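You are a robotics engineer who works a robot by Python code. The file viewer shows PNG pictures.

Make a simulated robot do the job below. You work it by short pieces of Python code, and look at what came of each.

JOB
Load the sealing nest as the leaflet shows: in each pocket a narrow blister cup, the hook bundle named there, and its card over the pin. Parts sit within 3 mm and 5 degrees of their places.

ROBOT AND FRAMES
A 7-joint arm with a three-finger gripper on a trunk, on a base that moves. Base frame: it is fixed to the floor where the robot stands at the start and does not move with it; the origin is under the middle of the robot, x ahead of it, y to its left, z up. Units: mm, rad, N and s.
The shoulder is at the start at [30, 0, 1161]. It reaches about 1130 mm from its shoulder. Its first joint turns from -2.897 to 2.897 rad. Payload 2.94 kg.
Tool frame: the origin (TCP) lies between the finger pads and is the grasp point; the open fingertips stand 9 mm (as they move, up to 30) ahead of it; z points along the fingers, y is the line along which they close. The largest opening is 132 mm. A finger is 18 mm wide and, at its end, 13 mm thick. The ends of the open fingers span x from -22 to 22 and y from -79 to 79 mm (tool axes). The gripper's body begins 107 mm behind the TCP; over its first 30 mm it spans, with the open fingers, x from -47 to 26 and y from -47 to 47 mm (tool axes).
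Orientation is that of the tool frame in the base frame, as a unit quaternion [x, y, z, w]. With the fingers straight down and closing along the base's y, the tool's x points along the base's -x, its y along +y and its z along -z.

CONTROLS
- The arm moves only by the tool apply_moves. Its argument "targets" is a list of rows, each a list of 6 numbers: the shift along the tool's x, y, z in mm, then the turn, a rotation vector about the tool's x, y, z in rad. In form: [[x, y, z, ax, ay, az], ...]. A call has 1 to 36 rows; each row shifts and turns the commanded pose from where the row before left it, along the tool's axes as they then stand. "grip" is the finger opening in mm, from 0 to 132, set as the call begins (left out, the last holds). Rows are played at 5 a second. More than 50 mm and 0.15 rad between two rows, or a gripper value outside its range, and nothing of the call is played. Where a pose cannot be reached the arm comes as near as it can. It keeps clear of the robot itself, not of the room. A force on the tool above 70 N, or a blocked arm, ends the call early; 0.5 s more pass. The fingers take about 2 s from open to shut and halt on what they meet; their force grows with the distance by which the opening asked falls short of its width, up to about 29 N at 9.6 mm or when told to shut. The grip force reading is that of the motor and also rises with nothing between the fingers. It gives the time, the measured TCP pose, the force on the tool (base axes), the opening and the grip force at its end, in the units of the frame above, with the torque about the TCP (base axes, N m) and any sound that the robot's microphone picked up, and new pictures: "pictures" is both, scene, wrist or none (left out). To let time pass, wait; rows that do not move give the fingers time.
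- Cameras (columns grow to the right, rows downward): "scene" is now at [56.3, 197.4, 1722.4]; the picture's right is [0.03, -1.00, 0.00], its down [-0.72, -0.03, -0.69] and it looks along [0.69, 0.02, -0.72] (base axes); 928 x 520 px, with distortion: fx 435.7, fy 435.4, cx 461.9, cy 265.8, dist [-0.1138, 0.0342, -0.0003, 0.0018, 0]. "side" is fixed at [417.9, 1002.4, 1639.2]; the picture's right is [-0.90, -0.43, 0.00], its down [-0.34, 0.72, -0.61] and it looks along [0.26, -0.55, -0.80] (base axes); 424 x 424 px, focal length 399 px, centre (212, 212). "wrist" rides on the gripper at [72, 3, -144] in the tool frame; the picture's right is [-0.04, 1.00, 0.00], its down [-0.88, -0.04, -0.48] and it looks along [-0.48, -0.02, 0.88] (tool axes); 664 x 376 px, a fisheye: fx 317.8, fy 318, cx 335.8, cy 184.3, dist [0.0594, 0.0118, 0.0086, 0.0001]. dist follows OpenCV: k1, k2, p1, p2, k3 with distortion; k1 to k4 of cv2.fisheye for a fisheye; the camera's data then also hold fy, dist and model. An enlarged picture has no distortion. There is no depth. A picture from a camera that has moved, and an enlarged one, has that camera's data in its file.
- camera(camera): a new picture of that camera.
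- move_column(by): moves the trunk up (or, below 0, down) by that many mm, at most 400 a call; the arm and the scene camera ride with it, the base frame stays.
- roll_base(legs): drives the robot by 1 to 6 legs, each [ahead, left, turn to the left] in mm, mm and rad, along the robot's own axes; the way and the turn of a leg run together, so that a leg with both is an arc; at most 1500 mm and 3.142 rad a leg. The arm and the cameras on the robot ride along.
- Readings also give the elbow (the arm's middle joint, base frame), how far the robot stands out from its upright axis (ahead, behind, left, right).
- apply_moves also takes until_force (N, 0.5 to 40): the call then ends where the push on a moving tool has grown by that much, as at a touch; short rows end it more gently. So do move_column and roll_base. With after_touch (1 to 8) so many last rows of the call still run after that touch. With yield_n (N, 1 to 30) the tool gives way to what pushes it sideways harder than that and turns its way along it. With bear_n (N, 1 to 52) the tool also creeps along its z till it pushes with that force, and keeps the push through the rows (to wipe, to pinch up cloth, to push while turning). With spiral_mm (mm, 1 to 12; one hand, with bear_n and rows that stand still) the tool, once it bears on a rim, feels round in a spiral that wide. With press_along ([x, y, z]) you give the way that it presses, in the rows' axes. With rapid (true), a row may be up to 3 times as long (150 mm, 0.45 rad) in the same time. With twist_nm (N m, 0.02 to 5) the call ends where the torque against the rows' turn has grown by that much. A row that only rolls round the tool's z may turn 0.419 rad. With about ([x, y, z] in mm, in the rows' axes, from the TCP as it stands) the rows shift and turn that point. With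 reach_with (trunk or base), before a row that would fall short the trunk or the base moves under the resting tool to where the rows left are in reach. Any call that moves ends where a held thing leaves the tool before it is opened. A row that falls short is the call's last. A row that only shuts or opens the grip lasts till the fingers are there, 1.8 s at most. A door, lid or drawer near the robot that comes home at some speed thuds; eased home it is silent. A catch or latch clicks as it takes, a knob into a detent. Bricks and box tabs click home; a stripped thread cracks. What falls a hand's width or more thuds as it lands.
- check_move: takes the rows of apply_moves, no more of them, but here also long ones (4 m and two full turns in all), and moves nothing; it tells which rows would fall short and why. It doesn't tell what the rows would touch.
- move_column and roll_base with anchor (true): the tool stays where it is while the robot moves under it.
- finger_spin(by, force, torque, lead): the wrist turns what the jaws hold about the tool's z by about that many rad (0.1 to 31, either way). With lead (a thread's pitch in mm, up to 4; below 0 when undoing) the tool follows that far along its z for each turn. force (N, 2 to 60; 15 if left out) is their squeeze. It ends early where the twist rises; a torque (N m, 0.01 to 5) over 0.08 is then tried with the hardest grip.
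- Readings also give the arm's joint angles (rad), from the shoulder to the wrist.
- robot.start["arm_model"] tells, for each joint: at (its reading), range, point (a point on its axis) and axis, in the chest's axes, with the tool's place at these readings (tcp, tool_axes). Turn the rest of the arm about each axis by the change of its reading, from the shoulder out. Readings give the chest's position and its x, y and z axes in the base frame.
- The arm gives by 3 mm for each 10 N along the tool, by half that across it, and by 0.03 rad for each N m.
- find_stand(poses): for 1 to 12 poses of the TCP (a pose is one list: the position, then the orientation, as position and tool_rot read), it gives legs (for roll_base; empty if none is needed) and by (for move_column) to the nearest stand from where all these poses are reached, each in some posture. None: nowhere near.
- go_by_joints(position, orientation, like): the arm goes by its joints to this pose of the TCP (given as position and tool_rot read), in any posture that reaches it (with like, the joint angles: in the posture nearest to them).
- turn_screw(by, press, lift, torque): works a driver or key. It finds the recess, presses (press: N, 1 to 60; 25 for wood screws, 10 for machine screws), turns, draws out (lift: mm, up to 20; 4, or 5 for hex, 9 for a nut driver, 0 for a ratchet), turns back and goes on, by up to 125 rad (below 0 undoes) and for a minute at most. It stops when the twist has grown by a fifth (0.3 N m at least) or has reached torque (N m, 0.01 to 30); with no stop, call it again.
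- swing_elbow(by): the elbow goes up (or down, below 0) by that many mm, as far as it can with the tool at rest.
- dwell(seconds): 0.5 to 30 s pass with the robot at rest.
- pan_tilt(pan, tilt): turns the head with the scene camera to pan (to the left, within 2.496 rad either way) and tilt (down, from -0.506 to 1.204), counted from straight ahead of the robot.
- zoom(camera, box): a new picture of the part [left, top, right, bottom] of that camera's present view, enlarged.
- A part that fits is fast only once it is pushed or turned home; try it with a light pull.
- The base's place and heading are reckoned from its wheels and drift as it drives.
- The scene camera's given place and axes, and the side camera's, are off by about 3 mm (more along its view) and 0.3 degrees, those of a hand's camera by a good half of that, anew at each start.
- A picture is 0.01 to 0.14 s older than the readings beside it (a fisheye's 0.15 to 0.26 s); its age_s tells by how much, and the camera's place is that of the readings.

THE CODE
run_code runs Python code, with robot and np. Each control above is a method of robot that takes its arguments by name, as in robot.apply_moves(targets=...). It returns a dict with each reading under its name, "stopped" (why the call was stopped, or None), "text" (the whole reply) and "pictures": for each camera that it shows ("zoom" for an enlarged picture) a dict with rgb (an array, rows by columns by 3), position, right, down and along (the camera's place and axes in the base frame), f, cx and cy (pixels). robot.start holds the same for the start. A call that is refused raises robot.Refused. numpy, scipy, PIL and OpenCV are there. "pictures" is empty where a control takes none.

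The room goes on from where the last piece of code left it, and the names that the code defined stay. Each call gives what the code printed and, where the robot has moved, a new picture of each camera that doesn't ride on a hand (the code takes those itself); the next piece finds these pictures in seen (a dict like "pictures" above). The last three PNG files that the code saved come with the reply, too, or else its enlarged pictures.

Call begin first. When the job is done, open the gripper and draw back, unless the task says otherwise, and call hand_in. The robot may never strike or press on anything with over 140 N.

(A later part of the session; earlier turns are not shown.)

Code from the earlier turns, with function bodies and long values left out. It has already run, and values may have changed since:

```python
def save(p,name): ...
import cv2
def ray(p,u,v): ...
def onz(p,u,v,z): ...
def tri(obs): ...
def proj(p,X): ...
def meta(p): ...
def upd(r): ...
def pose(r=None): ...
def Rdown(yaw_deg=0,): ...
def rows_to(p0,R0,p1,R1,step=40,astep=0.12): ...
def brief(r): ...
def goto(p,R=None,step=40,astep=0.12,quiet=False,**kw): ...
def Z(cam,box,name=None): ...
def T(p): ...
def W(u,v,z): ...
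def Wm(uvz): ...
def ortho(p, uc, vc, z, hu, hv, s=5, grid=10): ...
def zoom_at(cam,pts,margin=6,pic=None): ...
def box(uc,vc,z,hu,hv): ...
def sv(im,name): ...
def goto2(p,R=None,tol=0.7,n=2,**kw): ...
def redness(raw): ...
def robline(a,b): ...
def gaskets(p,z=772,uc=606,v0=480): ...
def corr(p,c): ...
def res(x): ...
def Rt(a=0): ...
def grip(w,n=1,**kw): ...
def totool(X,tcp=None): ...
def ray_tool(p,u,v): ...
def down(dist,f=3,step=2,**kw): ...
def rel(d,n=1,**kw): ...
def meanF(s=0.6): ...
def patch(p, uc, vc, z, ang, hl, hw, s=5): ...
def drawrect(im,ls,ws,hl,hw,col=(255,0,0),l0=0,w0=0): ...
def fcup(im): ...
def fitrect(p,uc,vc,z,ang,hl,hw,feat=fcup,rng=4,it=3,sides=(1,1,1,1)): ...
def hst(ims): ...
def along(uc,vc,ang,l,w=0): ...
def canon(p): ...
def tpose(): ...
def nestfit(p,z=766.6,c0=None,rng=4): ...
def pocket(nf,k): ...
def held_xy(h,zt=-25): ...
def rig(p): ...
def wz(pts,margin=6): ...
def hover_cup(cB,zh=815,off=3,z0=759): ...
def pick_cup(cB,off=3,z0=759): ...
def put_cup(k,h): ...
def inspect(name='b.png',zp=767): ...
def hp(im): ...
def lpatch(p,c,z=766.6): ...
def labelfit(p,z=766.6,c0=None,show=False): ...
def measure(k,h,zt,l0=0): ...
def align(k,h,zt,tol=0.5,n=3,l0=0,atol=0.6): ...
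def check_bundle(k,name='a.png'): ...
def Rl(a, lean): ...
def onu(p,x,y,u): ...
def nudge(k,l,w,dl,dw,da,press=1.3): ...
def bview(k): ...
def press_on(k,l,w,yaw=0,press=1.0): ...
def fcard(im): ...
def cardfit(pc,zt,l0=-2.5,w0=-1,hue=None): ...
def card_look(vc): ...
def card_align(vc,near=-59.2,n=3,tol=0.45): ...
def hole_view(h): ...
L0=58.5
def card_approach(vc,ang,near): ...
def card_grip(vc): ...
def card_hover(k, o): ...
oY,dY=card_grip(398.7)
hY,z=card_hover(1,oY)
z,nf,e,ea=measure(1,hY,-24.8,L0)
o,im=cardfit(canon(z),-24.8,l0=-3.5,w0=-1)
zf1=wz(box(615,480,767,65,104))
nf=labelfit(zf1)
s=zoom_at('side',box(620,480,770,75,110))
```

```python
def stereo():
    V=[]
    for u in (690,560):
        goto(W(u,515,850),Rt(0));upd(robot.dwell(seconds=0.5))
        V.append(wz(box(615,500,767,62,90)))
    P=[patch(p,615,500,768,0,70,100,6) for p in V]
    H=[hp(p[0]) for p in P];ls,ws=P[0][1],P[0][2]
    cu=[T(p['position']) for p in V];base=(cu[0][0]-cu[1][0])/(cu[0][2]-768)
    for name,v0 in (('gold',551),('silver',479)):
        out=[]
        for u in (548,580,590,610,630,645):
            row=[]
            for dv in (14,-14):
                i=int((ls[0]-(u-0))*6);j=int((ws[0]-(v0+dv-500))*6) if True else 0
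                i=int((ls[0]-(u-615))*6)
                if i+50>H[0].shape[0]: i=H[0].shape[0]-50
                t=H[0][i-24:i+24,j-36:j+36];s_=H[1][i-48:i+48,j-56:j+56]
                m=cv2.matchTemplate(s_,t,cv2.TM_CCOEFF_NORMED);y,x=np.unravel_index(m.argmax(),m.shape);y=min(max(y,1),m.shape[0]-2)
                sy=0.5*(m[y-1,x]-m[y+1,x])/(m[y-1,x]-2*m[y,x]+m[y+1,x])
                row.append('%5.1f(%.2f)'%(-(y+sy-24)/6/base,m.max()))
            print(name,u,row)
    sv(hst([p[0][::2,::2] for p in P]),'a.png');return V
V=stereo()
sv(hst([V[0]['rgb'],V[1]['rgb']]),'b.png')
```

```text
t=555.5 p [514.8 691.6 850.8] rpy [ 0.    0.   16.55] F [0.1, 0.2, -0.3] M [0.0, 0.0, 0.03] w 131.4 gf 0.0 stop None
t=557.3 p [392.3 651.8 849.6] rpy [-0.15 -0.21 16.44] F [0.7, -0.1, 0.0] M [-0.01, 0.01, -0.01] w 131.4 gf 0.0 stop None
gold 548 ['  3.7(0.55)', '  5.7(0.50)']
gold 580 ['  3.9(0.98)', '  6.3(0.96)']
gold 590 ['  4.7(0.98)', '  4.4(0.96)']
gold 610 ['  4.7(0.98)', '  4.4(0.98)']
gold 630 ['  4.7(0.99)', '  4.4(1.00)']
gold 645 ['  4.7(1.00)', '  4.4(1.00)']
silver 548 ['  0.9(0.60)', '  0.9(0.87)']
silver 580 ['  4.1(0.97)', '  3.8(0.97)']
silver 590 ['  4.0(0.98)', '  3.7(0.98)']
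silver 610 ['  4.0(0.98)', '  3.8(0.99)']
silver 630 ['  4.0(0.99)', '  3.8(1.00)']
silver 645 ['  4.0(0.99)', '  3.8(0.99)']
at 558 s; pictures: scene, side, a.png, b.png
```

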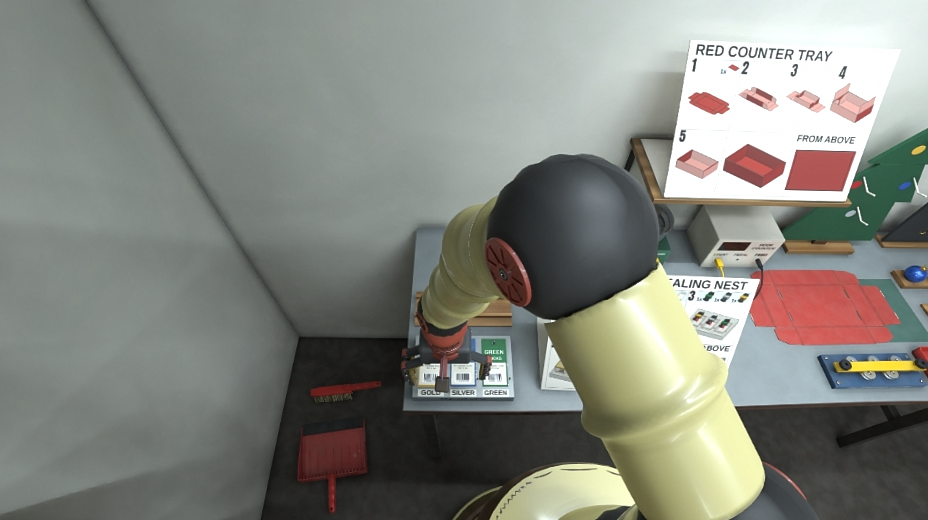

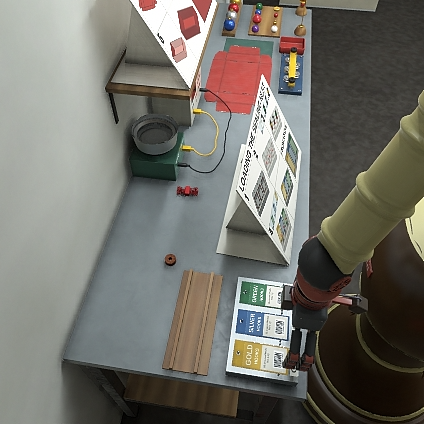

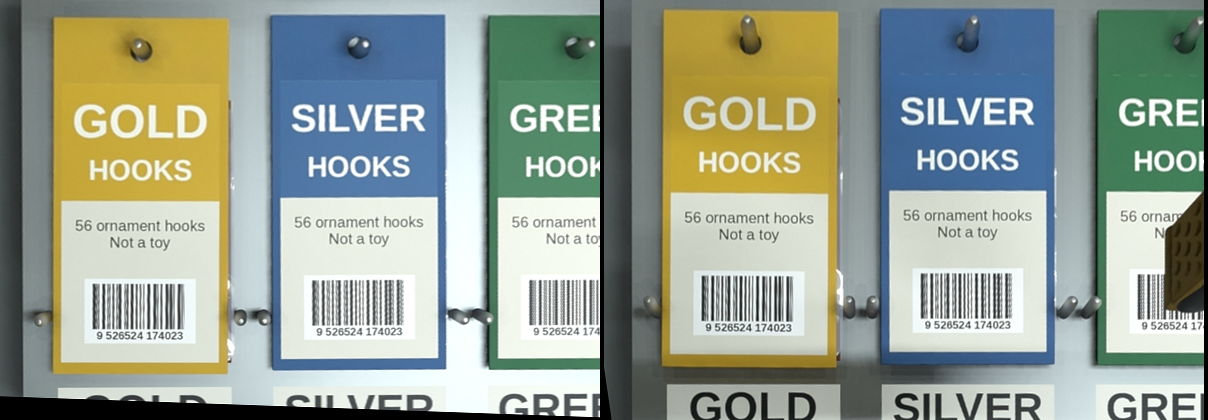

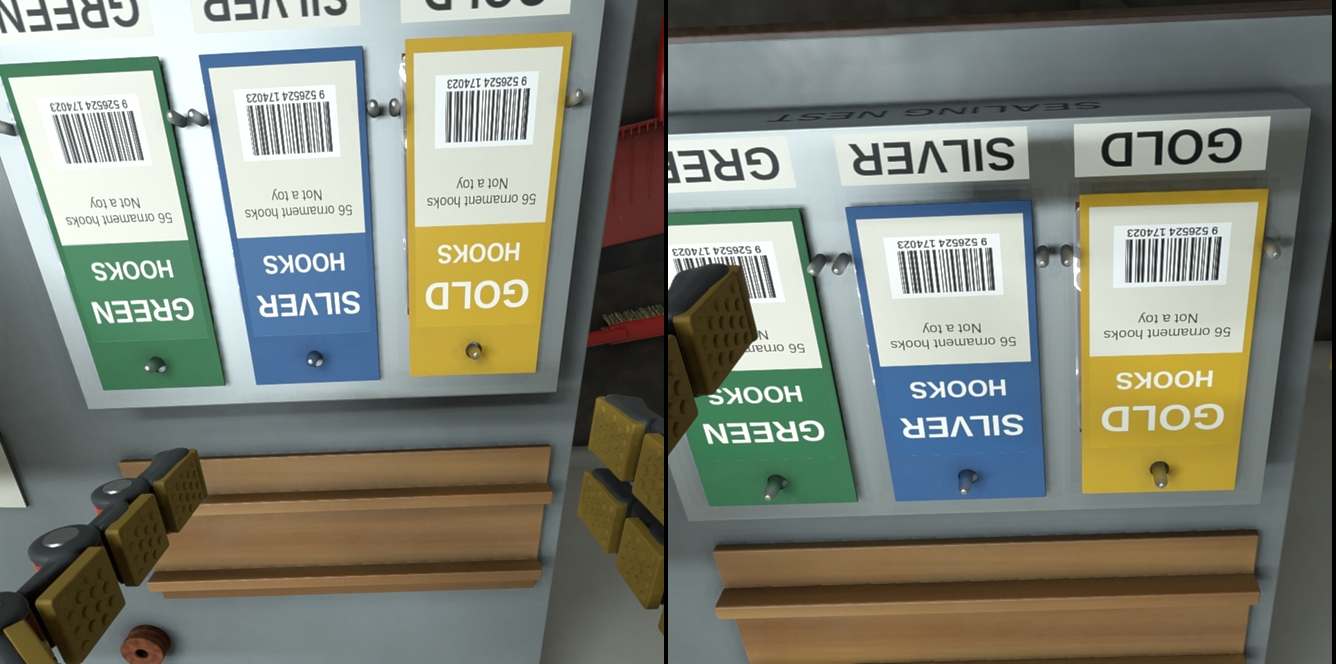

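```python
goto(W(540,500,1100),Rt(0),grip=132)
goto(W(560,100,1160),Rt(0))
upd(robot.dwell(seconds=2))
z=Z('scene',[385,325,540,412],'a.png')
s=zoom_at('side',box(620,480,770,75,110));save(s,'b.png')
sv(hst([robot.start['pictures']['side']['rgb'],robot.camera(camera='side')['pictures']['side']['rgb']]),'c.png')
```

```text
t=559.7 p [ 374.4  635.6 1098.5] rpy [ 0.13  0.1  17.02] F [-0.3, -0.2, 0.2] M [0.03, -0.02, 0.06] w 131.4 gf 0.1 stop None
t=562.6 p [ 506.7  254.8 1162.4] rpy [ 0.15  0.21 16.21] F [0.0, -0.6, 0.8] M [-0.01, -0.01, -0.03] w 131.4 gf 0.0 stop None
at 565 s; pictures: scene, side, a.png, b.png, c.png
```

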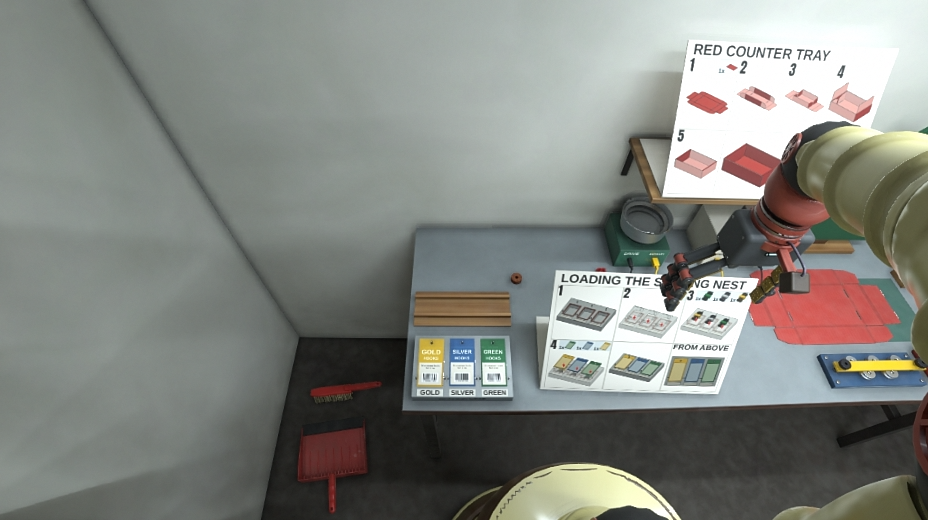

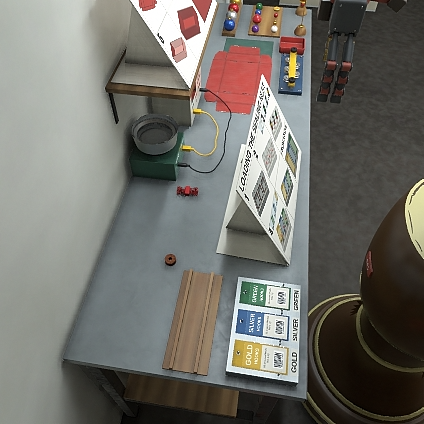

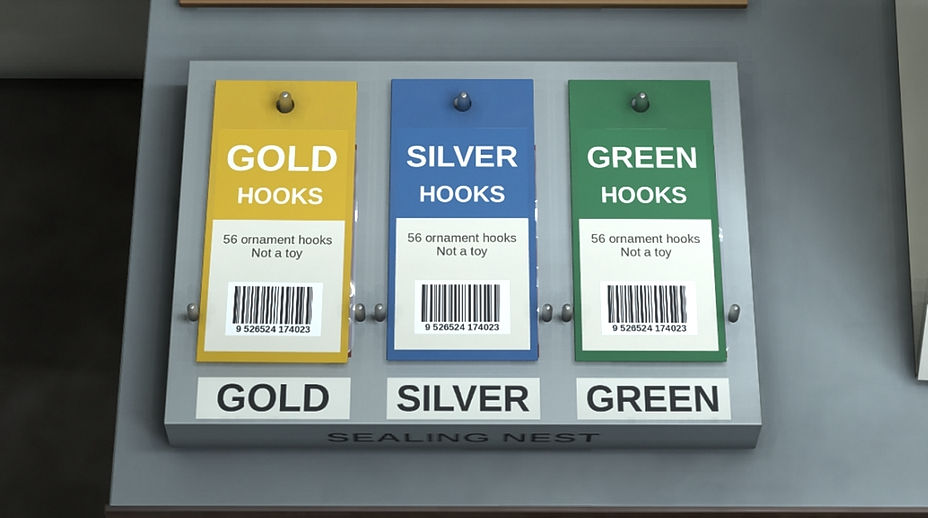

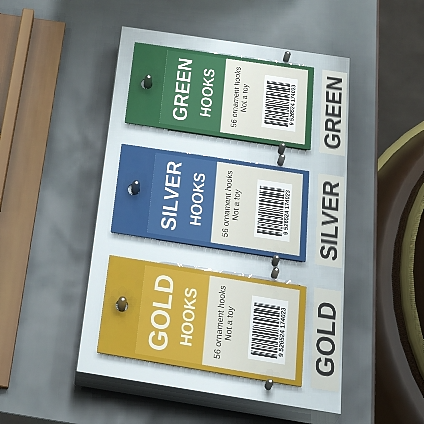

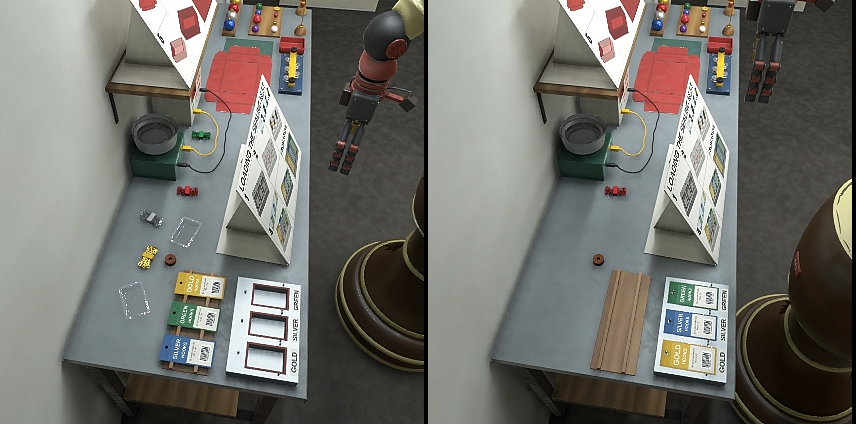

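Request:
hand_in()

```text
Handed in.
```

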